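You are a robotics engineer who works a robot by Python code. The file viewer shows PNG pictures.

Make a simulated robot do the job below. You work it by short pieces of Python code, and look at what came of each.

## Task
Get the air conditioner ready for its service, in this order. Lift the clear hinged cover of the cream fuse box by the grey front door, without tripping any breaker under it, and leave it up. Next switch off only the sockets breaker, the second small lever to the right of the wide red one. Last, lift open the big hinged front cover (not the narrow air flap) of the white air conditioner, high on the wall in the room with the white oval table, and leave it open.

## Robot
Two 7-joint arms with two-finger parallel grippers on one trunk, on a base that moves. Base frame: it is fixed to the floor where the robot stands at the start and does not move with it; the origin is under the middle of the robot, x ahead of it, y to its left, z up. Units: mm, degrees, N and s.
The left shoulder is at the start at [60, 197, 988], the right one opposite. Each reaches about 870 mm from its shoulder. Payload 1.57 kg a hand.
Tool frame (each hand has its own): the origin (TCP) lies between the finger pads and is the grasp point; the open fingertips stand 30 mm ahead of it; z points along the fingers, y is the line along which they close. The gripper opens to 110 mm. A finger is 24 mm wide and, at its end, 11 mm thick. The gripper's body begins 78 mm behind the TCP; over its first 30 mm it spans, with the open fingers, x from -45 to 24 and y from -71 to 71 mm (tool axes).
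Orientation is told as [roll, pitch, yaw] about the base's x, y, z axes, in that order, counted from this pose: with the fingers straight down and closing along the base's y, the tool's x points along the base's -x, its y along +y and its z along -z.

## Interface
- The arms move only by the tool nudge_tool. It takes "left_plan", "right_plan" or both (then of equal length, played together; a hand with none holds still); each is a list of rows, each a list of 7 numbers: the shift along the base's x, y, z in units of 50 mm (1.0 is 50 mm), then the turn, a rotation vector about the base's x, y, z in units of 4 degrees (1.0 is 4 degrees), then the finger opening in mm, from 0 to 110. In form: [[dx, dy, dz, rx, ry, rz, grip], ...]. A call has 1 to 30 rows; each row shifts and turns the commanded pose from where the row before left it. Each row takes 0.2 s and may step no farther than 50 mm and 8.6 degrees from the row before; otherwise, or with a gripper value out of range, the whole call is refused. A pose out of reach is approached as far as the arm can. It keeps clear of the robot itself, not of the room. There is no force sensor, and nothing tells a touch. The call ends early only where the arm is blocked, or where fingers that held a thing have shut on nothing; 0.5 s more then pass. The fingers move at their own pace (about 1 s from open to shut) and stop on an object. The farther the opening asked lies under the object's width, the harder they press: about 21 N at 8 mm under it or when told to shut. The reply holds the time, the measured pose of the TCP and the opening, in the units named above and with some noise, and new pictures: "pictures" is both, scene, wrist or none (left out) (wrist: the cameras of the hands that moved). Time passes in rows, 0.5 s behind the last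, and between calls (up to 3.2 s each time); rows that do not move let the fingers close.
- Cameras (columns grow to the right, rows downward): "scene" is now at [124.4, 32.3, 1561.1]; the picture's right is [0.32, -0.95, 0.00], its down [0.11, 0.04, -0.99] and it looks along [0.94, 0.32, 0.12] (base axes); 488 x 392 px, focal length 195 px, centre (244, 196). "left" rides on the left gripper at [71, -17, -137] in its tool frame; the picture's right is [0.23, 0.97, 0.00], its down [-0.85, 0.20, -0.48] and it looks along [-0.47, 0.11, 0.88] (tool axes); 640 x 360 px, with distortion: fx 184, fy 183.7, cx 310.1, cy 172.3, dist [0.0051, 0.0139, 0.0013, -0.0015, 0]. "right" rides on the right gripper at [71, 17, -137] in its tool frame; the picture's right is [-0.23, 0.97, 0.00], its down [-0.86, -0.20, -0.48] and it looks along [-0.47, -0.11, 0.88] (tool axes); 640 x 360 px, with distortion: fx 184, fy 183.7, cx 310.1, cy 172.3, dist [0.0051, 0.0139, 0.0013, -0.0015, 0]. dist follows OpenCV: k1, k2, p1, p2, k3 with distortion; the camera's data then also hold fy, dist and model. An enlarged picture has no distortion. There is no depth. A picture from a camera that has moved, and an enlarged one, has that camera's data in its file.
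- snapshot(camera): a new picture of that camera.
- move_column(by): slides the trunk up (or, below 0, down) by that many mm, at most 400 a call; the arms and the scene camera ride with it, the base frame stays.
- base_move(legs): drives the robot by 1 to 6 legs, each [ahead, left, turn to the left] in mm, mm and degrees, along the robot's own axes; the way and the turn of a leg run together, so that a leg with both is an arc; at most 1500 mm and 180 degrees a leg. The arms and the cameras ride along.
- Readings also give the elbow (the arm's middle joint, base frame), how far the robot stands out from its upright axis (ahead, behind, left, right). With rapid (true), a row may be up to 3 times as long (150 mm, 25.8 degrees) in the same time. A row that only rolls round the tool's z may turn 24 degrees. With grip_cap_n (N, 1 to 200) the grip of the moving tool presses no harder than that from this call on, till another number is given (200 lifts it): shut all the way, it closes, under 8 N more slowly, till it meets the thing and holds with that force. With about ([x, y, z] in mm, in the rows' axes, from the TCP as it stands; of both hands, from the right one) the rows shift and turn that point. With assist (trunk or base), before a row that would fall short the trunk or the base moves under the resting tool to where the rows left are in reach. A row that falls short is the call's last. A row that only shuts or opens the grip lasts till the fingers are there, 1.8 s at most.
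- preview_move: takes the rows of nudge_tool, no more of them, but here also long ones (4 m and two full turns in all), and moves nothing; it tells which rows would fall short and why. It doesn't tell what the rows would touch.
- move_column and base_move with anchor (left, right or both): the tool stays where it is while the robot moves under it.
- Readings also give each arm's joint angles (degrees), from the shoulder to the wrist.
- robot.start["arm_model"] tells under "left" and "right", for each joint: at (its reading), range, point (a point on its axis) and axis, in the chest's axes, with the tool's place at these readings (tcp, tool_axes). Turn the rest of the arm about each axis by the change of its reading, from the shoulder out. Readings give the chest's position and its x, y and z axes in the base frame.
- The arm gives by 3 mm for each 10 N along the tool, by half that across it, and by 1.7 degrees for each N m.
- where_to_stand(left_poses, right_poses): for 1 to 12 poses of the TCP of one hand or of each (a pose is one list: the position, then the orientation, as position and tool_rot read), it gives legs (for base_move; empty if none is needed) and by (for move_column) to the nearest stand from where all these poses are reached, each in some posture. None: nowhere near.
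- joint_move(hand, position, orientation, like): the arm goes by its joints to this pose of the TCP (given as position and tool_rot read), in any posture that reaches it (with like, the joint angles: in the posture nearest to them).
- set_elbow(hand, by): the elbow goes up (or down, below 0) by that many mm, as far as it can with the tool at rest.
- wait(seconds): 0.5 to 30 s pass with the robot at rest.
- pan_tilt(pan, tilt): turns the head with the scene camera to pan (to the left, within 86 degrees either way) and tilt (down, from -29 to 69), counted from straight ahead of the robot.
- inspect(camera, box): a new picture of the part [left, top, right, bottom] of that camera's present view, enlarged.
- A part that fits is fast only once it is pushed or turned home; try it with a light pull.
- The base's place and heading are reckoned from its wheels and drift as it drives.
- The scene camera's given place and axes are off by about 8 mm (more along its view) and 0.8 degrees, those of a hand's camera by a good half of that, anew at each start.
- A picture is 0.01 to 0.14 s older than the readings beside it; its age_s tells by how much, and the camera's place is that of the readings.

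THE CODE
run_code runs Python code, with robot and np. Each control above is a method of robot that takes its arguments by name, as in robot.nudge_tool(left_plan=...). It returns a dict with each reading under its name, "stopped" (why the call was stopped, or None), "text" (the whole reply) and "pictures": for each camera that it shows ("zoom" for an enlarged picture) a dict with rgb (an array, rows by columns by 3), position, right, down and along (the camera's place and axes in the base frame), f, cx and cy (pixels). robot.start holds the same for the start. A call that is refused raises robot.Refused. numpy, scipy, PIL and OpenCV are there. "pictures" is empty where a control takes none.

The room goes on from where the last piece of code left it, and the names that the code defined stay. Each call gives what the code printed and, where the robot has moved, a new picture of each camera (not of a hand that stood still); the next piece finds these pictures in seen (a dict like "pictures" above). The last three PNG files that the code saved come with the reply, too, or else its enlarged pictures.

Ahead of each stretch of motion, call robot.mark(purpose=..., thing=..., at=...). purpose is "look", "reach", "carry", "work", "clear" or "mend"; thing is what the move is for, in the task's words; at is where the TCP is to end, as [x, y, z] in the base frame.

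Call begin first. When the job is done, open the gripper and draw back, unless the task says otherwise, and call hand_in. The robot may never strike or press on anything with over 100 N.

Request:
begin()

```text
The code runs in /workdir/runs/start0.
time_s: 0.0
left_position: [509.0, 332.5, 998.1]
left_tool_rot: [0.0, 0.0, 0.0]
left_width: 109.8
left_joint angles: [15.6, 23.2, -1.8, 76.4, 0.7, 80.4, -17.4]
left_elbow: [209.3, 243.2, 1258.5]
right_position: [369.8, -90.4, 998.9]
right_tool_rot: [0.0, 0.0, 0.0]
right_width: 109.8
right_joint angles: [-13.2, -3.0, 5.5, 110.1, 0.2, 72.8, 18.6]
right_elbow: [78.6, -188.1, 1299.7]
trunk travel left (down, up): [-483.0, 507.0]
robot x, y, heading: [1.3, -1.1, -0.2]
stands out: [554.0, 331.0, 404.0, 308.0]
chest position: [2.0, 0.8, 987.5]
chest axes: [[1.0, 0.0, -0.0018], [0.0, 1.0, -0.0007], [0.0018, 0.0007, 1.0]]
head pan, tilt: [18.8, -7.0]
at 0 s; pictures: scene, right, left
```

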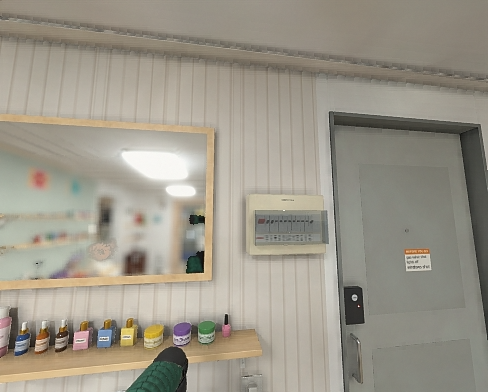

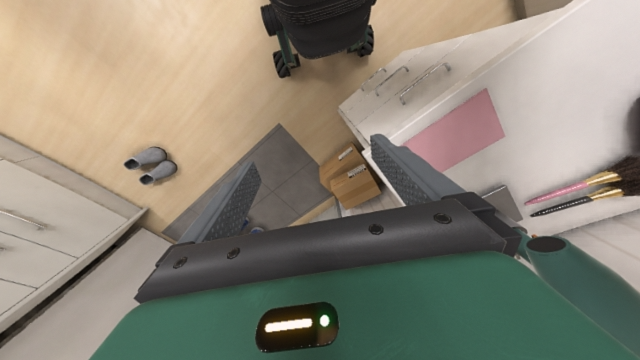

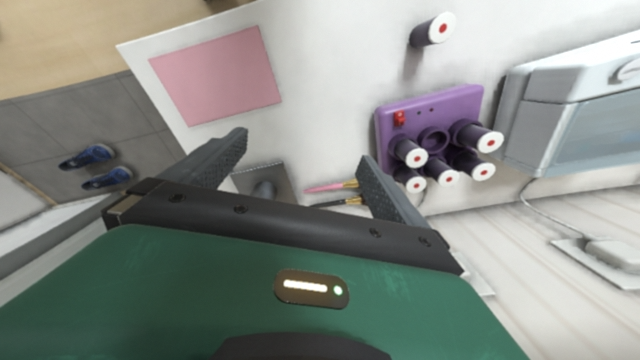

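```python
import json
for k,v in robot.start.items():
    if k not in ('pictures',): print(k, v)
for k,v in robot.start['pictures'].items():
    print(k, {a:b for a,b in v.items() if a!='rgb'})
r=robot.inspect(camera='scene', box=[238,180,338,265])
print({a:b for a,b in r['pictures']['zoom'].items() if a!='rgb'}, r['pictures']['zoom']['rgb'].shape)
```

```text
stopped None
text time_s: 0.0
left_position: [509.0, 332.5, 998.1]
left_tool_rot: [0.0, 0.0, 0.0]
left_width: 109.8
left_joint angles: [15.6, 23.2, -1.8, 76.4, 0.7, 80.4, -17.4]
left_elbow: [209.3, 243.2, 1258.5]
right_position: [369.8, -90.4, 998.9]
right_tool_rot: [0.0, 0.0, 0.0]
right_width: 109.8
right_joint angles: [-13.2, -3.0, 5.5, 110.1, 0.2, 72.8, 18.6]
right_elbow: [78.6, -188.1, 1299.7]
trunk travel left (down, up): [-483.0, 507.0]
robot x, y, heading: [1.3, -1.1, -0.2]
stands out: [554.0, 331.0, 404.0, 308.0]
chest position: [2.0, 0.8, 987.5]
chest axes: [[1.0, 0.0, -0.0018], [0.0, 1.0, -0.0007], [0.0018, 0.0007, 1.0]]
head pan, tilt: [18.8, -7.0]
time_s 0.0
left_position [509.0, 332.5, 998.1]
left_tool_rot [0.0, 0.0, 0.0]
left_width 109.8
left_joint angles [15.6, 23.2, -1.8, 76.4, 0.7, 80.4, -17.4]
left_elbow [209.3, 243.2, 1258.5]
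right_position [369.8, -90.4, 998.9]
right_tool_rot [0.0, 0.0, 0.0]
right_width 109.8
right_joint angles [-13.2, -3.0, 5.5, 110.1, 0.2, 72.8, 18.6]
right_elbow [78.6, -188.1, 1299.7]
trunk travel left (down, up) [-483.0, 507.0]
robot x, y, heading [1.3, -1.1, -0.2]
stands out [554.0, 331.0, 404.0, 308.0]
chest position [2.0, 0.8, 987.5]
chest axes [[1.0, 0.0, -0.0018], [0.0, 1.0, -0.0007], [0.0018, 0.0007, 1.0]]
head pan, tilt [18.8, -7.0]
arm_model {'left': {'at': [15.65, 23.2, -1.76, 76.4, 0.72, 80.36, -17.38], 'range': [[-129.0, 129.0], [-18.0, 155.0], [-147.0, 147.0], [2.0, 147.0], [-164.0, 164.0], [-115.0, 115.0], [-172.0, 172.0]], 'point': [[58.4, 196.5, -98.8], [58.2, 196.5, 1.2], [93.4, 206.3, 86.9], [206.7, 239.1, 273.0], [305.6, 269.6, 291.7], [503.6, 331.6, 257.1], [503.8, 331.7, 187.1]], 'axis': [[-0.0018, -0.0007, 1.0], [-0.2697, 0.9629, 0.0002], [-0.3777, -0.1056, -0.9199], [-0.2968, 0.9549, 0.0123], [-0.9413, -0.2947, 0.1646], [-0.2988, 0.9543, -0.0001], [-0.0027, -0.0008, 1.0]], 'slides': [False, False, False, False, False, False, False], 'tcp': [504.3, 331.8, 14.1], 'tool_axes': [[-1.0, 0.0, -0.0027], [0.0, 1.0, 0.0008], [0.0027, 0.0008, -1.0]]}, 'right': {'at': [-13.21, -2.99, 5.5, 110.11, 0.23, 72.82, 18.62], 'range': [[-129.0, 129.0], [-18.0, 155.0], [-147.0, 147.0], [2.0, 147.0], [-164.0, 164.0], [-115.0, 115.0], [-172.0, 172.0]], 'point': [[58.4, -197.8, -99.1], [58.2, -197.9, 0.9], [53.3, -199.1, 94.0], [75.4, -190.5, 313.0], [174.9, -156.8, 318.0], [365.6, -92.6, 256.4], [365.8, -92.6, 186.4]], 'axis': [[0.0018, 0.0007, -1.0], [-0.2285, 0.9735, 0.0003], [-0.0526, -0.0127, 0.9985], [-0.3206, 0.9472, -0.0049], [0.9062, 0.3052, -0.2927], [-0.3194, 0.9476, -0.001], [0.0029, 0.0, -1.0]], 'slides': [False, False, False, False, False, False, False], 'tcp':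 [366.3, -92.6, 13.4], 'tool_axes': [[-1.0, -0.0001, -0.0029], [-0.0001, 1.0, 0.0], [0.0029, 0.0, -1.0]]}}
scene {'position': array([ 124.4,   32.3, 1561.1]), 'right': array([ 3.228e-01, -9.465e-01,  1.000e-04]), 'down': array([ 0.1128,  0.0384, -0.9929]), 'along': array([0.9397, 0.3205, 0.1192]), 'f': 194.8, 'cx': 244.0, 'cy': 196.0, 'age_s': 0.045}
right {'position': array([ 298.8,  -73.6, 1136.5]), 'right': array([ 2.259e-01,  9.742e-01, -6.000e-04]), 'down': array([ 0.8549, -0.1979,  0.4796]), 'along': array([ 0.4671, -0.1089, -0.8774]), 'f': 184.0, 'cx': 310.1, 'cy': 172.3, 'fy': 183.7, 'dist': array([ 0.0051,  0.0139,  0.0013, -0.0015,  0.    ]), 'model': 'radial', 'age_s': 0.021}
left {'position': array([ 437.2,  316.9, 1136. ]), 'right': array([-2.271e-01,  9.738e-01, -3.000e-04]), 'down': array([0.8559, 0.1998, 0.4769]), 'along': array([ 0.4645,  0.1081, -0.879 ]), 'f': 184.0, 'cx': 310.1, 'cy': 172.3, 'fy': 183.7, 'dist': array([ 0.0051,  0.0139,  0.0013, -0.0015,  0.    ]), 'model': 'radial', 'age_s': 0.027}
{'position': array([ 124.4,   32.3, 1561.1]), 'right': array([ 3.228e-01, -9.465e-01,  1.000e-04]), 'down': array([ 0.1128,  0.0384, -0.9929]), 'along': array([0.9397, 0.3205, 0.1192]), 'f': 898.6, 'cx': 41.1, 'cy': 73.8, 'age_s': 0.045} (392, 488, 3)
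at 0 s; pictures: 002_zoom.png
```

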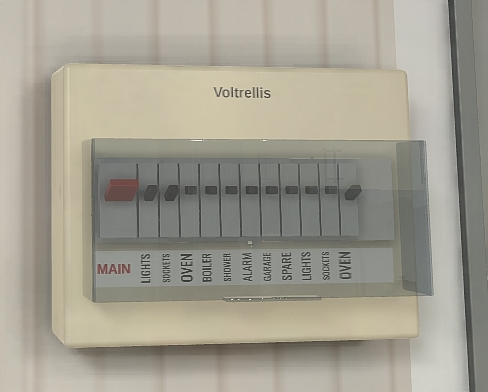

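```python
from PIL import Image
import cv2
from scipy.spatial.transform import Rotation as R
PICS={}
def save(p,name,scale=1):
    im=Image.fromarray(p['rgb'] if isinstance(p,dict) else p)
    if scale!=1: im=im.resize((int(im.width*scale),int(im.height*scale)),Image.LANCZOS)
    im.save(name+'.png')
def info(r):
    print(r['text'])
PICS['s0']=robot.start['pictures']['scene']; PICS['z0']=r['pictures']['zoom']
PICS['r0']=robot.start['pictures']['right']; PICS['l0']=robot.start['pictures']['left']
robot.mark(purpose='look',thing='room round the fuse box',at=[369.8,-90.4,998.9])
r=robot.pan_tilt(pan=10,tilt=35); PICS['s1']=r['pictures']['scene']; save(PICS['s1'],'a',2)
r=robot.pan_tilt(pan=-80,tilt=15); PICS['s2']=r['pictures']['scene']; save(PICS['s2'],'b',2)
info(r)
```

```text
time_s: 3.5
left_position: [509.2, 332.8, 998.5]
left_tool_rot: [-0.1, 0.0, 0.0]
left_width: 109.8
left_joint angles: [15.7, 23.3, -1.8, 76.2, 0.7, 80.5, -17.4]
left_elbow: [209.3, 243.2, 1258.5]
right_position: [369.9, -90.1, 998.7]
right_tool_rot: [0.0, 0.1, 0.0]
right_width: 109.8
right_joint angles: [-13.2, -2.9, 5.5, 110.0, 0.2, 72.9, 18.7]
right_elbow: [78.4, -189.8, 1301.1]
trunk travel left (down, up): [-483.0, 507.0]
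robot x, y, heading: [1.3, -1.1, -0.2]
stands out: [554.0, 331.0, 405.0, 308.0]
chest position: [2.0, 0.8, 987.5]
chest axes: [[1.0, 0.0, -0.0018], [0.0, 1.0, -0.0007], [0.0018, 0.0007, 1.0]]
head pan, tilt: [-80.1, 15.0]
at 4 s; pictures: scene, a.png, b.png
```

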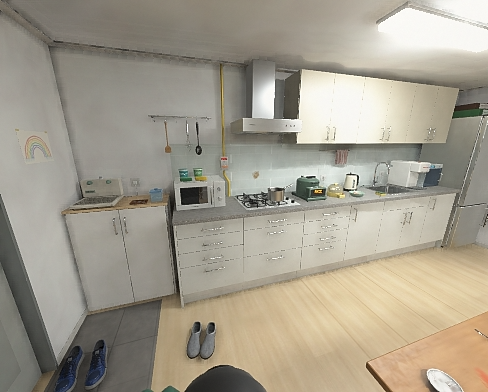

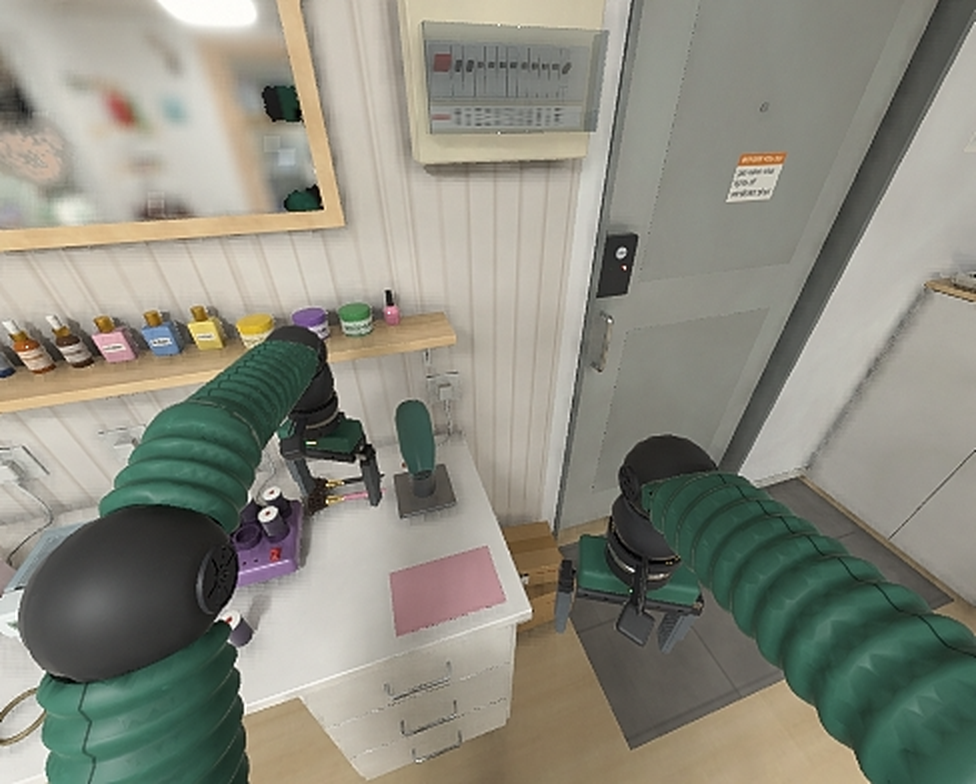

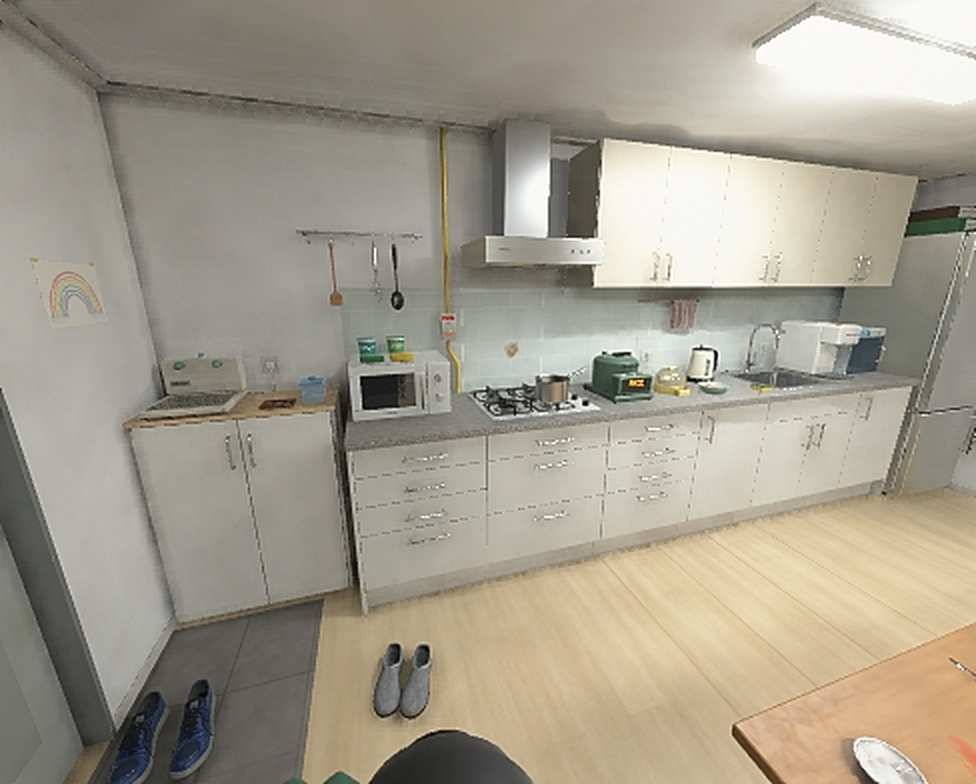

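```python
r=robot.pan_tilt(pan=84,tilt=15); PICS['s3']=r['pictures']['scene']; save(PICS['s3'],'a',2)
r=robot.pan_tilt(pan=6,tilt=3); PICS['s4']=r['pictures']['scene']
for k in ['s0','s1','s2','s3','s4']: print(k,{a:b for a,b in PICS[k].items() if a!='rgb'})
r=robot.inspect(camera='scene', box=[203,155,284,220]); PICS['z4']=r['pictures']['zoom']; save(PICS['z4'],'b',2)
print({a:b for a,b in PICS['z4'].items() if a!='rgb'})
```

```text
s0 {'position': array([ 124.4,   32.3, 1561.1]), 'right': array([ 3.228e-01, -9.465e-01,  1.000e-04]), 'down': array([ 0.1128,  0.0384, -0.9929]), 'along': array([0.9397, 0.3205, 0.1192]), 'f': 194.8, 'cx': 244.0, 'cy': 196.0, 'age_s': 0.045}
s1 {'position': array([ 127.9,   17.7, 1486.9]), 'right': array([ 1.722e-01, -9.851e-01,  4.000e-04]), 'down': array([-0.5668, -0.0994, -0.8178]), 'along': array([ 0.8057,  0.1406, -0.5754]), 'f': 194.8, 'cx': 244.0, 'cy': 196.0, 'age_s': 0.029}
s2 {'position': array([  50.6, -100.9, 1522.5]), 'right': array([-0.985 , -0.1728,  0.0019]), 'down': array([-0.0464,  0.2539, -0.9661]), 'along': array([ 0.1664, -0.9517, -0.2581]), 'f': 194.8, 'cx': 244.0, 'cy': 196.0, 'age_s': 0.037}
s3 {'position': array([  43.8,  104.1, 1522.4]), 'right': array([ 0.9943, -0.1066, -0.0017]), 'down': array([-0.0293, -0.2578, -0.9657]), 'along': array([ 0.1025,  0.9603, -0.2595]), 'f': 194.8, 'cx': 244.0, 'cy': 196.0, 'age_s': 0.035}
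s4 {'position': array([ 133.9,   11.6, 1544. ]), 'right': array([ 1.030e-01, -9.947e-01,  5.000e-04]), 'down': array([-0.0522, -0.0059, -0.9986]), 'along': array([ 0.9933,  0.1028, -0.0525]), 'f': 194.8, 'cx': 244.0, 'cy': 196.0, 'age_s': 0.038}
{'position': array([ 133.9,   11.6, 1544. ]), 'right': array([ 1.030e-01, -9.947e-01,  5.000e-04]), 'down': array([-0.0522, -0.0059, -0.9986]), 'along': array([ 0.9933,  0.1028, -0.0525]), 'f': 1173.9, 'cx': 247.0, 'cy': 247.2, 'age_s': 0.038}
at 8 s; pictures: scene, a.png, b.png
```

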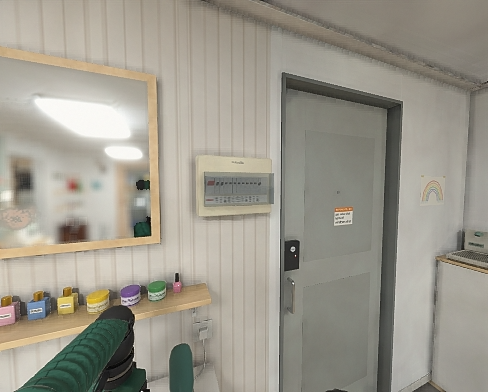

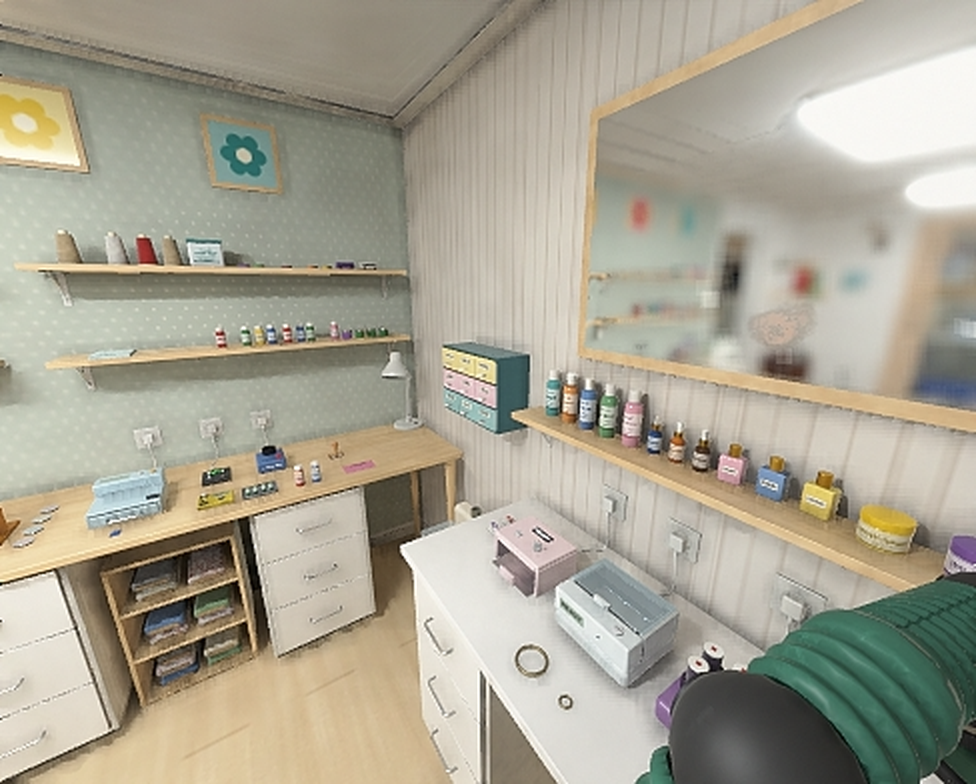

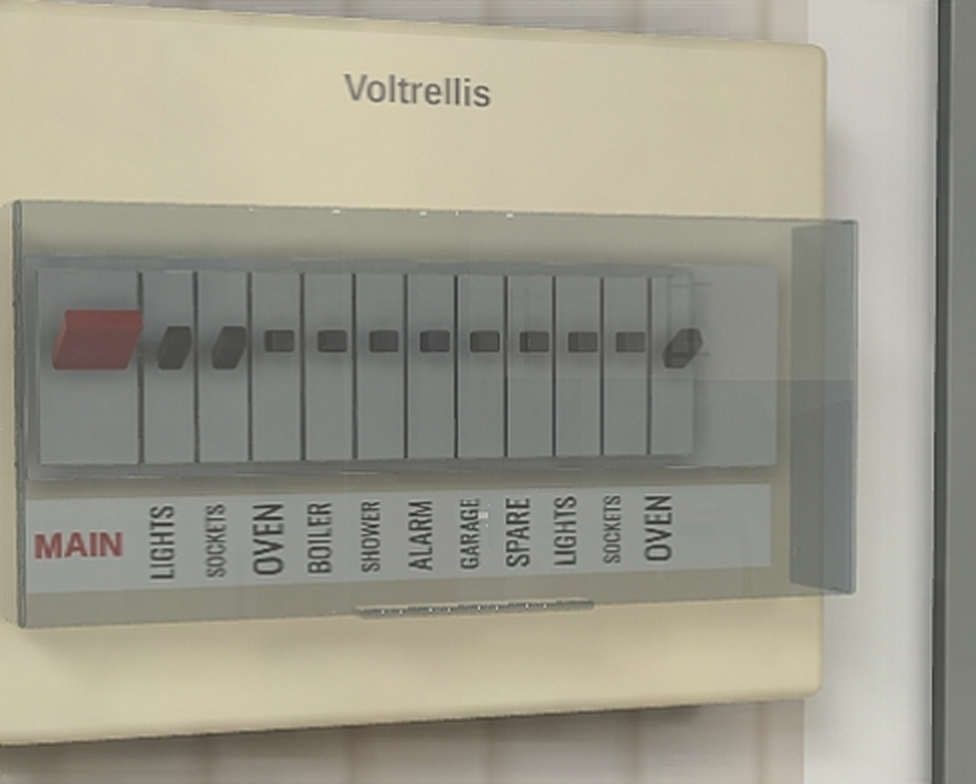

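```python
def ray(p,u,v):
    if 'dist' in p and p.get('dist') is not None:
        K=np.array([[p['f'],0,p['cx']],[0,p.get('fy',p['f']),p['cy']],[0,0,1.]])
        x,y=cv2.undistortPointsIter(np.array([[[u,v]]],float),K,np.array(p['dist'],float),None,None,(cv2.TERM_CRITERIA_COUNT|cv2.TERM_CRITERIA_EPS,200,1e-9))[0,0]
    else:
        x=(u-p['cx'])/p['f']; y=(v-p['cy'])/p['f']
    d=np.array(p['along'])+x*np.array(p['right'])+y*np.array(p['down'])
    return np.array(p['position'],float), d/np.linalg.norm(d)
def proj(p,X):
    d=np.array(X,float)-np.array(p['position'])
    c=np.array([d@p['right'],d@p['down'],d@p['along']])
    if 'dist' in p and p.get('dist') is not None:
        K=np.array([[p['f'],0,p['cx']],[0,p.get('fy',p['f']),p['cy']],[0,0,1.]])
        return cv2.projectPoints(c[None,:],np.zeros(3),np.zeros(3),K,np.array(p['dist'],float))[0][0,0]
    return np.array([p['cx']+p['f']*c[0]/c[2],p['cy']+p['f']*c[1]/c[2]])
def onplane(p,u,v,n,d0):
    o,d=ray(p,u,v); n=np.array(n,float); t=(d0-n@o)/(n@d); return o+t*d
def onz(p,u,v,z=0): return onplane(p,u,v,[0,0,1],z)
def tri(obs):
    A=np.zeros((3,3));b=np.zeros(3)
    for p,u,v in obs:
        o,d=ray(p,u,v); M=np.eye(3)-np.outer(d,d); A+=M;b+=M@o
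    X=np.linalg.solve(A,b)
    return X,[np.round(proj(p,X)-[u,v],1) for p,u,v in obs]
def hdir(p,a,b):
    n=np.cross(ray(p,*a)[1],ray(p,*b)[1]); d=np.cross(n,[0,0,1]); d/=np.linalg.norm(d); return np.degrees(np.arctan2(d[1],d[0]))%180
np.set_printoptions(precision=1,suppress=True)
s0,s1,s2,s3,s4=[PICS['s%d'%i] for i in range(5)]
print(hdir(s0,(0,114),(213,128)),hdir(s0,(0,289),(211,279)),hdir(s4,(0,47),(155,74)),hdir(s4,(282,72),(402,101)))
print('tile corner',onz(s1,316,374), 'tile far',onz(s1,476,300), 'tile by desk',onz(s1,280,273),'door frame L',onz(s1,278,266), 'corner',onz(s1,402,238))
print('desk base', onz(s1,254,363), onz(s1,183,389))
for z in (720,750,780):
    print(z,'desk top', onz(s1,266,308,z), onz(s1,233,217,z), onz(s1,122,355,z), onz(s3,200,273,z), onz(s3,267,248,z))
print('kitchen',onz(s2,181,306),onz(s2,442,247), onz(s2,88,313), onz(s2,160,300), onz(s2,151,390))
print('slippers',onz(s2,188,357),onz(s2,215,357),onz(s2,200,325))
print('table',onz(s2,366,363,740),onz(s2,488,313,740),onz(s2,386,392,740))
print('shoes',onz(s2,102,343),onz(s2,95,388),onz(s2,65,390))
print(tri([(PICS['z0'],91,140),(PICS['z4'],10,100),(s1,211,11)]))
print(tri([(PICS['z0'],425,141),(PICS['z4'],429,110),(s1,304,15)]))
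```

```text
117.03236128932866 117.95138179581059 115.30189442764534 116.84914240469735
tile corner [ 523.  -335.7    0. ] tile far [ 1168.9 -1578.2     0. ] tile by desk [1143.  -115.9    0. ] door frame L [1209.2  -97.     0. ] corner [ 1756.8 -1327.6     0. ]
desk base [510.7  23.3   0. ] [332.  393.9   0. ]
720 desk top [494.1  -2.7 720. ] [977.2 232.1 720. ] [273. 435. 720.] [-123.6 1209.1  720. ] [ 372.6 1466.9  720. ]
750 desk top [479.8  -1.9 750. ] [944.  223.7 750. ] [267.3 418.7 750. ] [-117.3 1167.7  750. ] [ 360.3 1415.9  750. ]
780 desk top [465.5  -1.1 780. ] [910.7 215.3 780. ] [261.7 402.3 780. ] [-111.1 1126.4  780. ] [ 348. 1365.  780.]
kitchen [  919.1 -1525.3     0. ] [-2482.2 -3273.5     0. ] [ 1731.7 -1298.8     0. ] [ 1163.7 -1558.4     0. ] [ 786.8 -869.4    0. ]
slippers [  642.8 -1097.8     0. ] [  446.3 -1132.6     0. ] [  657.6 -1362.8     0. ]
table [-302.9 -708.3  740. ] [ -974.6 -1051.6   740. ] [-330.4 -624.5  740. ]
shoes [ 1358.8 -1077.6     0. ] [1148.8 -816.2    0. ] [1328.1 -773.8    0. ]
(array([ 838.7,  232.7, 1595.7]), [array([-0.2, -0.7]), array([-3.2,  1. ]), array([ 0.8, -0. ])])
(array([ 930.6,  -26.4, 1594.3]), [array([-1.8,  0.3]), array([-2.7,  0.2]), array([ 1.2, -0.2])])
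at 8 s; pictures: none, as the robot has not moved
```

```python
TH=np.radians(26.7)
def setroom(th):
    global U,V,TH,RM
    TH=th;U=np.array([np.cos(TH),np.sin(TH),0]);V=np.array([-np.sin(TH),np.cos(TH),0]);RM=np.array([U,V,[0,0,1]])
setroom(TH)
def room(X): return RM@np.array(X,float)
def base(X): return RM.T@np.array(X,float)
r=robot.inspect(camera='right', box=[230,0,430,112]); z=r['pictures']['zoom']; PICS['rz']=z; save(z,'a',1.5)
r0=PICS['r0']
for nm,pt in dict(wR=(283,77),wL=(366,56),tile=(279,123),deskfoot=(338,108),box=(320,168),box2=(331,190)).items():
    X=onz(r0,*pt); print(nm,X,room(X), onz(r0,*pt,75))
l0=PICS['l0']
print(tri([(l0,116,45),(s1,266,308),(r0,361,152)]), room(tri([(l0,116,45),(s1,266,308),(r0,361,152)])[0]))
r=robot.inspect(camera='scene', box=[192,150,280,220]); PICS['z4b']=r['pictures']['zoom']; save(PICS['z4b'],'b',2)
```

```text
wR [ 289.6 -224.2    0. ] [ 158.  -330.4    0. ] [ 290.2 -214.2   75. ]
wL [294.6 226.6   0. ] [365.  70.   0.] [294.9 206.8  75. ]
tile [ 524.2 -322.4    0. ] [ 323.5 -523.6    0. ] [ 509.3 -306.    75. ]
deskfoot [518.3  44.2   0. ] [ 482.9 -193.3    0. ] [503.8  36.5  75. ]
box [ 886.1 -139.9    0. ] [ 728.8 -523.1    0. ] [ 847.4 -135.5   75. ]
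box2 [1085.1  -97.2    0. ] [ 925.7 -574.4    0. ] [1033.2  -95.7   75. ]
(array([475. ,  -0.7, 760.3]), [array([-0.1, -0.4]), array([-0.3, -0.1]), array([-0.4,  0.2])]) [ 424.1 -214.   760.3]
at 8 s; pictures: a.png, b.png
```

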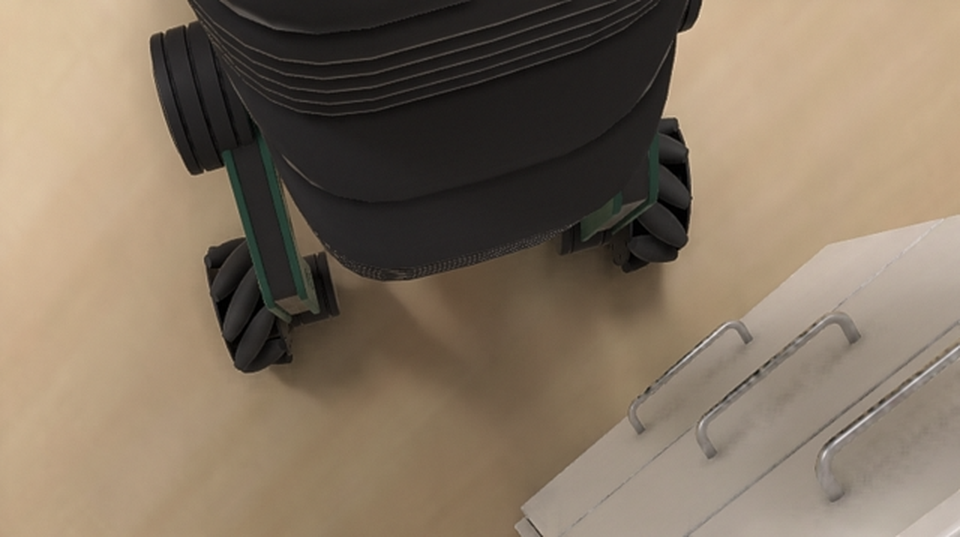

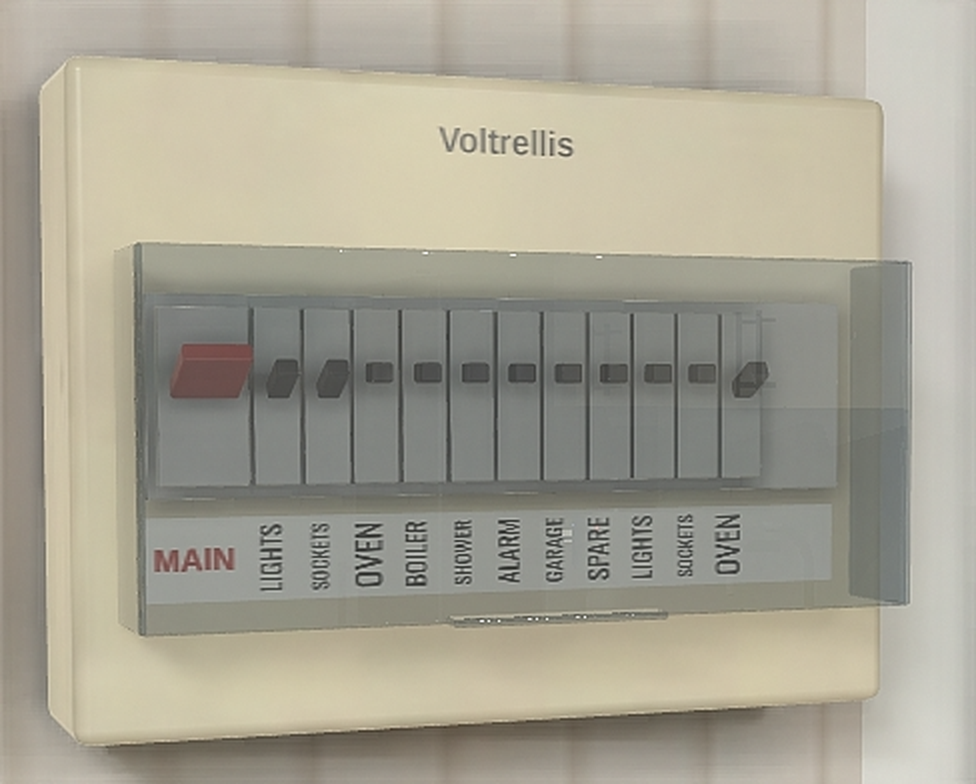

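```python
def zoomat(X,cam='scene',half=45,ref=None,name=None,scale=2):
    p=ref if ref is not None else robot.snapshot(camera=cam)['pictures'][cam]
    c=proj(p,X); H,W=p['rgb'].shape[:2]
    hw=half; hh=half*H/W
    l=int(round(np.clip(c[0]-hw,0,W-2*hw))); t=int(round(np.clip(c[1]-hh,0,H-2*hh)))
    z=robot.inspect(camera=cam,box=[l,t,int(l+2*hw),int(t+2*hh)])['pictures']['zoom']
    if name: save(z,name,scale)
    return z
robot.mark(purpose='reach',thing='clear hinged cover of the fuse box',at=base([810,-310,1450]).tolist())
r=robot.move_column(by=300); info(r)
PICS['s5']=robot.snapshot(camera='scene')['pictures']['scene']
PICS['z5']=zoomat(base([860,-300,1545]),half=48,name='a')
```

```text
time_s: 12.5
left_position: [508.6, 334.1, 1297.7]
left_tool_rot: [-0.1, 0.0, 0.0]
left_width: 109.8
left_joint angles: [15.6, 23.3, -1.8, 76.3, 0.8, 80.4, -17.4]
left_elbow: [208.5, 242.0, 1558.9]
right_position: [370.0, -91.9, 1298.5]
right_tool_rot: [0.0, 0.1, 0.0]
right_width: 109.8
right_joint angles: [-13.3, -2.9, 5.4, 110.0, 0.2, 72.9, 18.6]
right_elbow: [77.6, -188.3, 1600.3]
trunk travel left (down, up): [-783.0, 207.0]
robot x, y, heading: [1.3, -1.1, -0.2]
stands out: [555.0, 331.0, 405.0, 308.0]
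chest position: [3.1, 1.5, 1287.0]
chest axes: [[1.0, 0.0, -0.0019], [0.0, 1.0, -0.0007], [0.0019, 0.0007, 1.0]]
head pan, tilt: [5.9, 2.9]
at 12 s; pictures: scene, right, left, a.png
```

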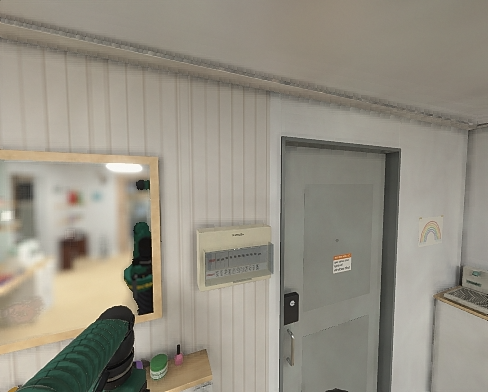

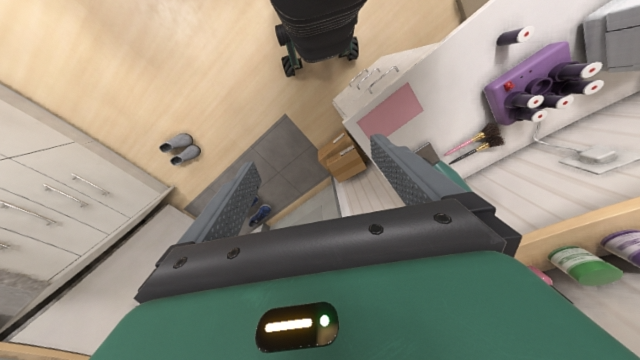

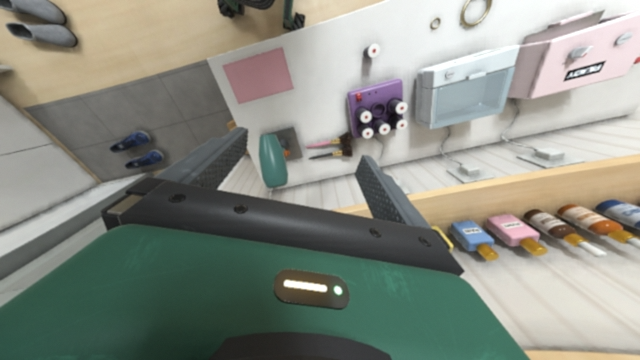

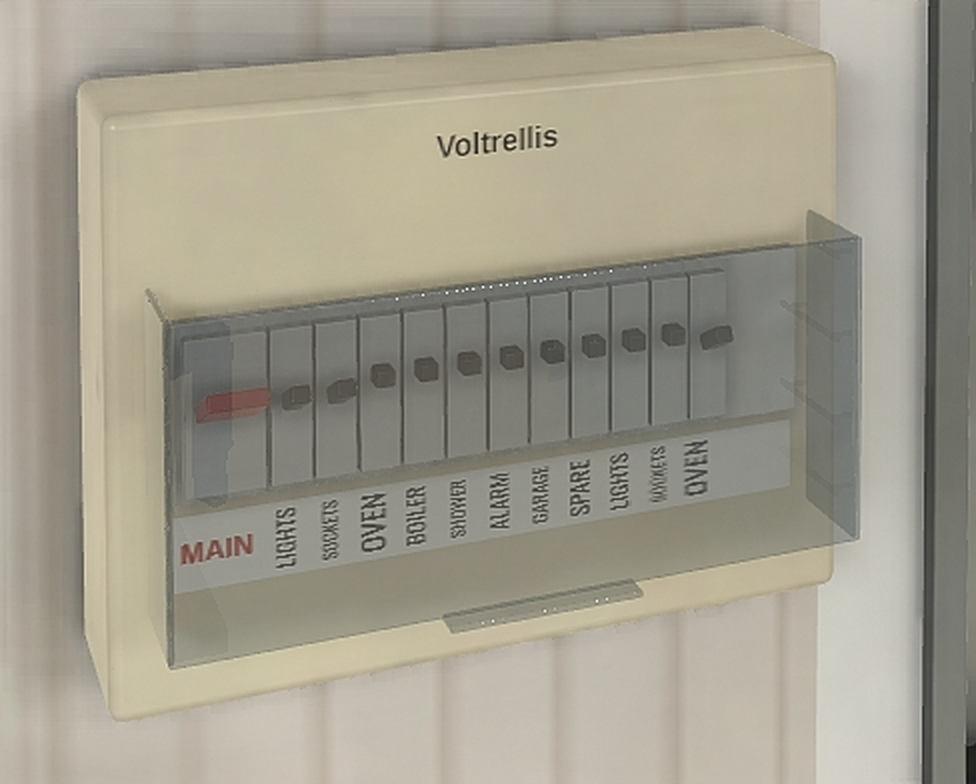

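```python
A,B=PICS['z4b'],PICS['z5']
pts=dict(covTL=((137,243),(165,322)),covTR=((910,262),(861,236)),covBL=((141,635),(172,667)),covBR=((908,604),(858,538)),
 cheekRT=((850,267),(807,211)),cheekRB=((849,595),(806,498)),cheekLT=((115,250),(147,290)),
 lipL=((452,623),(452,632)),lipR=((667,613),(643,595)),
 boxTL=((72,58),(108,123)),boxTR=((881,102),(835,60)),boxBL=((80,744),(116,719)),boxBR=((878,696),(831,581)),boxbackTL=((40,90),(78,82)),
 V=((448,152),(447,158)),lev2tip=((336,365),(345,386)),lev1tip=((286,364),(300,393)),lev2base=((329,390),(338,393)),d3=((380,372),(384,378)),d10=((703,374),(674,336)),
 g2t=((303,309),(313,322)),g2b=((302,484),(316,476)),g3t=((353,309),(359,316)),g3b=((352,484),(361,470)))
P0={}
for k,(a,b) in pts.items():
    X,e=tri([(A,a[0]/2,a[1]/2),(B,b[0]/2,b[1]/2)]); P0[k]=X; print(k,room(X),e)
```

```text
covTL [ 841.5 -167.9 1595.4] [array([ 0.3, -0. ]), array([-0.2, -0. ])]
covTR [ 842.7 -456.7 1596. ] [array([ 0.6, -0. ]), array([-0.5, -0. ])]
covBL [ 840.5 -168.3 1466.5] [array([ 1.2, -0.1]), array([-1.1,  0.1])]
covBR [ 842.7 -456.8 1467. ] [array([ 0.3, -0. ]), array([-0.2, -0. ])]
cheekRT [ 882.2 -452.3 1596.3] [array([ 0.6, -0. ]), array([-0.5, -0. ])]
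cheekRB [ 885.6 -454.7 1466.9] [array([ 0.5, -0. ]), array([-0.4, -0. ])]
cheekLT [ 879.6 -167.  1595.6] [array([ 0.9, -0. ]), array([-0.8,  0. ])]
lipL [ 825.6 -271.4 1468.2] [array([ 1.5, -0.1]), array([-1.3,  0. ])]
lipR [ 825.5 -350.6 1468.9] [array([ 0.9, -0. ]), array([-0.7, -0. ])]
boxTL [ 882.7 -153.6 1660.7] [array([ 0.8, -0. ]), array([-0.7,  0. ])]
boxTR [ 883.7 -466.3 1661.3] [array([ 0.6, -0. ]), array([-0.5, -0. ])]
boxBL [ 890.2 -154.8 1423.6] [array([ 1. , -0.1]), array([-0.9,  0.1])]
boxBR [ 888.8 -469.5 1425.5] [array([ 0.2, -0. ]), array([-0.1, -0. ])]
boxbackTL [ 960.9 -152.2 1660.2] [array([ 0.6, -0. ]), array([-0.6,  0. ])]
V [ 883.7 -288.5 1634.5] [array([ 1.1, -0. ]), array([-1., -0.])]
lev2tip [ 857.7 -239.1 1556.2] [array([ 0.7, -0. ]), array([-0.6,  0. ])]
lev1tip [ 856.3 -221.  1556.4] [array([ 0.7, -0. ]), array([-0.6,  0. ])]
lev2base [ 873.4 -240.4 1547.6] [array([ 0.5, -0. ]), array([-0.5,  0. ])]
d3 [ 866.1 -257.1 1554. ] [array([ 0.6, -0. ]), array([-0.5, -0. ])]
d10 [ 869.1 -383.5 1553.9] [array([ 0.4, -0. ]), array([-0.3, -0. ])]
g2t [ 876.4 -231.6 1576.2] [array([ 0.1, -0. ]), array([-0., -0.])]
g2b [ 876.4 -231.6 1514.3] [array([ 1.2, -0. ]), array([-1.,  0.])]
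g3t [ 876.  -249.9 1576.5] [array([ 0.4, -0. ]), array([-0.3, -0. ])]
g3b [ 876.2 -249.9 1514.1] [array([ 1.2, -0. ]), array([-1.,  0.])]
at 12 s; pictures: none, as the robot has not moved
```

```python
def leg_to(cur,x,y,h):
    th=np.radians(((h-cur[2])+180)%360-180); a=np.radians(cur[2])+th/2
    d=np.array([x-cur[0],y-cur[1]]); s=np.sinc(th/2/np.pi)
    b=np.array([[np.cos(a),np.sin(a)],[-np.sin(a),np.cos(a)]])@d/s
    return [float(b[0]),float(b[1]),float(np.degrees(th))]
T=base([40,-100,0]); lg=leg_to(r['robot x, y, heading'],T[0],T[1],26.7); print(lg)
r=robot.base_move(legs=[lg]); info(r); print(room([*r['robot x, y, heading'][:2],0]))
r=robot.pan_tilt(pan=-12,tilt=22); LAST=r
PICS['s6']=r['pictures']['scene']
PICS['z6']=zoomat(base([860,-310,1545]),half=50,name='a',ref=PICS['s6'])
for k in P0: print(k,proj(PICS['z6'],P0[k])*2)
```

```text
[61.714578527517276, -87.3851470303962, 26.900000000000006]
time_s: 14.8
left_position: [374.2, 464.3, 1297.6]
left_tool_rot: [-0.2, 0.1, 27.9]
left_width: 109.8
left_joint angles: [15.6, 23.3, -1.8, 76.2, 0.8, 80.5, -17.4]
left_elbow: [155.5, 237.6, 1562.3]
right_position: [451.5, 25.4, 1298.5]
right_tool_rot: [-0.2, 0.1, 28.0]
right_width: 109.8
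right_joint angles: [-13.3, -3.0, 5.4, 110.0, 0.2, 73.0, 18.7]
right_elbow: [236.4, -199.5, 1603.2]
trunk travel left (down, up): [-783.0, 207.0]
robot x, y, heading: [82.8, -64.0, 27.8]
stands out: [555.0, 320.0, 405.0, 302.0]
chest position: [83.7, -67.4, 1286.6]
chest axes: [[0.8835, 0.4684, -0.002], [-0.4684, 0.8835, -0.0006], [0.0015, 0.0014, 1.0]]
head pan, tilt: [5.9, 2.9]
[ 45.2 -94.4   0. ]
covTL [130.2 309.7]
covTR [865.9 265.8]
covBL [144.4 625.4]
covBR [833.3 562.8]
cheekRT [813.5 238.7]
cheekRB [786.9 522.1]
cheekLT [118.8 279.6]
lipL [410.4 616.2]
lipR [603.6 598. ]
boxTL [ 74.7 110.5]
boxTR [860.4  78.6]
boxBL [104.4 665.6]
boxBR [806.6 600.9]
boxbackTL [59.1 72.4]
V [426.4 163.7]
lev2tip [314.1 383.2]
lev1tip [268.7 386.9]
lev2base [310.3 390. ]
d3 [355.4 378.4]
d10 [658.2 356.5]
g2t [286.6 320.4]
g2b [287.9 466.3]
g3t [332.7 317.3]
g3b [332.3 463.8]
at 16 s; pictures: scene, right, left, a.png
```

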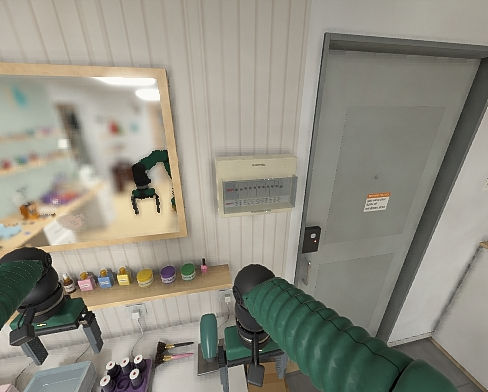

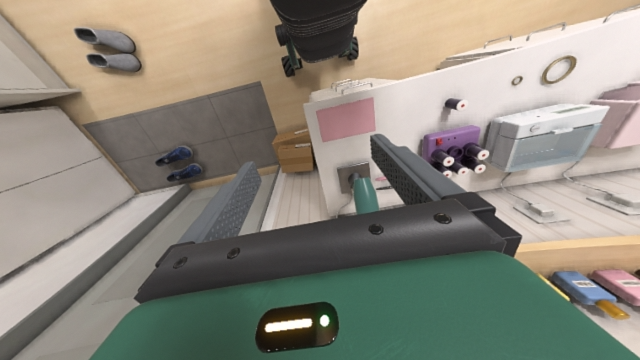

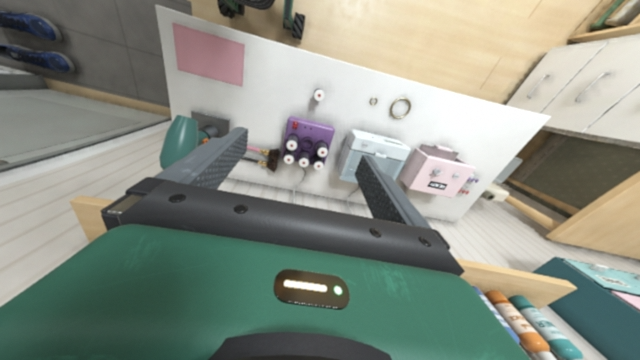

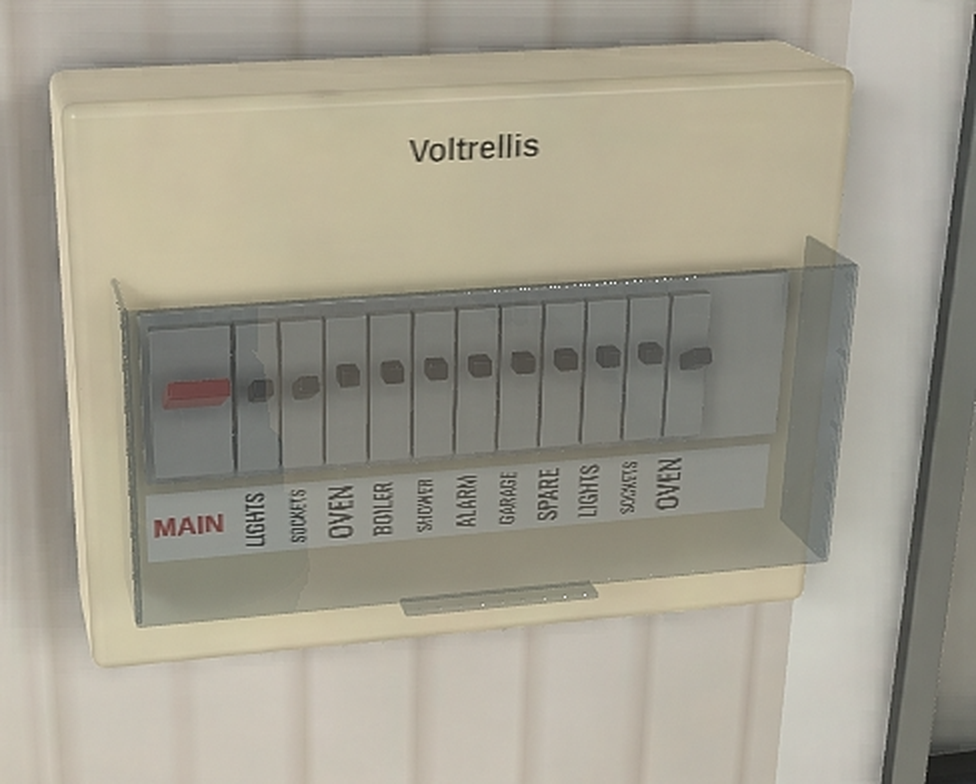

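```python
R0=np.diag([-1.,1,-1])
def rpy2M(a): return R.from_euler('xyz',a,degrees=True).as_matrix()@R0
def M2rpy(M): return R.from_matrix(M@R0).as_euler('xyz',degrees=True)
def toolM(up,yaw=0,roll=0):
    # fingers toward the wall, pitched up by 'up', yawed by 'yaw', rolled about tool z
    return rpy2M([0,-(90+up),np.degrees(TH)+yaw])@R.from_euler('z',roll,degrees=True).as_matrix()
def pose(hand,r=None):
    r=r or LAST
    return np.array(r[hand+'_position'],float), rpy2M(r[hand+'_tool_rot'])
def seg(p0,M0,p1,M1,g,step=35,ang=7,n=None):
    d=np.array(p1)-p0; rv=np.degrees(R.from_matrix(M1@M0.T).as_rotvec())
    if n is None: n=max(1,int(np.ceil(max(np.linalg.norm(d)/step,np.linalg.norm(rv)/ang))))
    return [[*map(float,d/n/50),*map(float,rv/n/4),float(g)] for _ in range(n)]
def plan(hand,wps):
    p,M=pose(hand); rows=[]
    for w in wps:
        kw=w[3] if len(w)>3 else {}
        rows+=seg(p,M,w[0],w[1],w[2],**kw); p,M=np.array(w[0],float),w[1]
    return rows
def go(hand,wps,preview=False,**kw):
    global LAST
    rows=plan(hand,wps)
    if preview:
        r=robot.preview_move(**{hand+'_plan':rows}); print(len(rows),r['text']); return r
    for i in range(0,len(rows),30):
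        r=robot.nudge_tool(**{hand+'_plan':rows[i:i+30]},**kw); LAST=r
        if r['stopped']: print('STOPPED',r['stopped']); print(r['text']); break
    p,M=pose(hand); print(hand,'room',room(p),'err',room(p-wps[-1][0]),'rot err',np.degrees(R.from_matrix(M@wps[-1][1].T).as_rotvec()),'w',r[hand+'_width'],'q',r[hand+'_joint angles'])
    return r
M20=toolM(20)
pre=base([765,-312,1415])
go('right',[(pre,M20,0)],preview=True)
Hh=np.array([882,1594.])
def arc_tcp(th,M,H=Hh,loc=(-26,-122),v=-312,tip=(-12,0,30)):
    t=np.radians(th); a,b=loc
    e=H+np.array([a*np.cos(t)+b*np.sin(t),-a*np.sin(t)+b*np.cos(t)])
    return base([e[0],v,e[1]])-M@np.array(tip,float)
go('right',[(pre,M20,0,dict(n=14))]+[(arc_tcp(t,M20),M20,0,dict(n=1)) for t in range(0,121,15)],preview=True)
```

```text
16 every row is in reach
23 every row is in reach
at 16 s; pictures: scene
```

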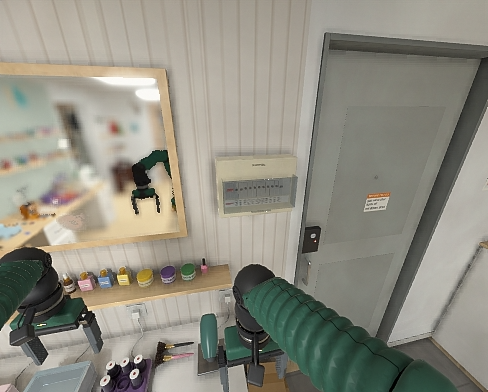

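```python
robot.mark(purpose='reach',thing='clear hinged cover of the fuse box',at=pre.tolist())
r=go('right',[(pre,M20,0)]); info(r)
PICS['z7']=zoomat(base([850,-310,1510]),half=55,name='a')
PICS['r7']=robot.snapshot(camera='right')['pictures']['right']
PICS['rz7']=zoomat(base([850,-310,1520]),cam='right',half=135,name='b',ref=PICS['r7'])
for k in P0: print(k,proj(PICS['rz7'],P0[k])*2)
```

```text
right room [ 763.1 -312.3 1415.6] err [-1.9 -0.3  0.6] rot err [ 0.2  0.1 -0.2] w 0.0 q [45.8, 45.3, 56.6, 106.2, -11.1, -63.5, -30.0]
time_s: 21.1
left_position: [374.9, 463.5, 1298.8]
left_tool_rot: [-0.1, 0.1, 27.9]
left_width: 109.8
left_joint angles: [15.7, 23.0, -1.8, 76.5, 0.8, 80.5, -17.5]
left_elbow: [154.1, 238.8, 1561.7]
right_position: [822.0, 63.9, 1415.6]
right_tool_rot: [179.4, -70.0, -152.9]
right_width: 0.0
right_joint angles: [45.8, 45.3, 56.6, 106.2, -11.1, -63.5, -30.0]
right_elbow: [458.3, -256.0, 1493.6]
right joints allow a turn about the tool's z of: [240.0, -190.0]
trunk travel left (down, up): [-783.0, 207.0]
robot x, y, heading: [82.8, -64.0, 27.8]
stands out: [749.0, 319.0, 404.0, 420.0]
chest position: [84.0, -67.5, 1287.3]
chest axes: [[0.8835, 0.4684, -0.0023], [-0.4684, 0.8835, 0.0], [0.0021, 0.001, 1.0]]
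head pan, tilt: [-12.1, 22.0]
covTL [1051.8  431.4]
covTR [319.9 564.4]
covBL [1139.7  148.8]
covBR [130.6 364.5]
cheekRT [340.9 482.1]
cheekRB [171.1 266.7]
cheekLT [1012.8  355.1]
lipL [757.6 275.6]
lipR [470.8 338.5]
boxTL [1019.7  436. ]
boxTR [369.9 554.8]
boxBL [1140.3 -109. ]
boxBR [ 50.8 171.6]
boxbackTL [960.4 312.9]
V [719.3 457.8]
lev2tip [846.3 370.1]
lev1tip [898.5 363.3]
lev2base [830.8 323.4]
d3 [790.1 358.7]
d10 [459.3 418.6]
g2t [852.2 362.5]
g2b [853.8 245.3]
g3t [805.2 372.9]
g3b [799.6 256.8]
at 21 s; pictures: scene, right, a.png, b.png
```

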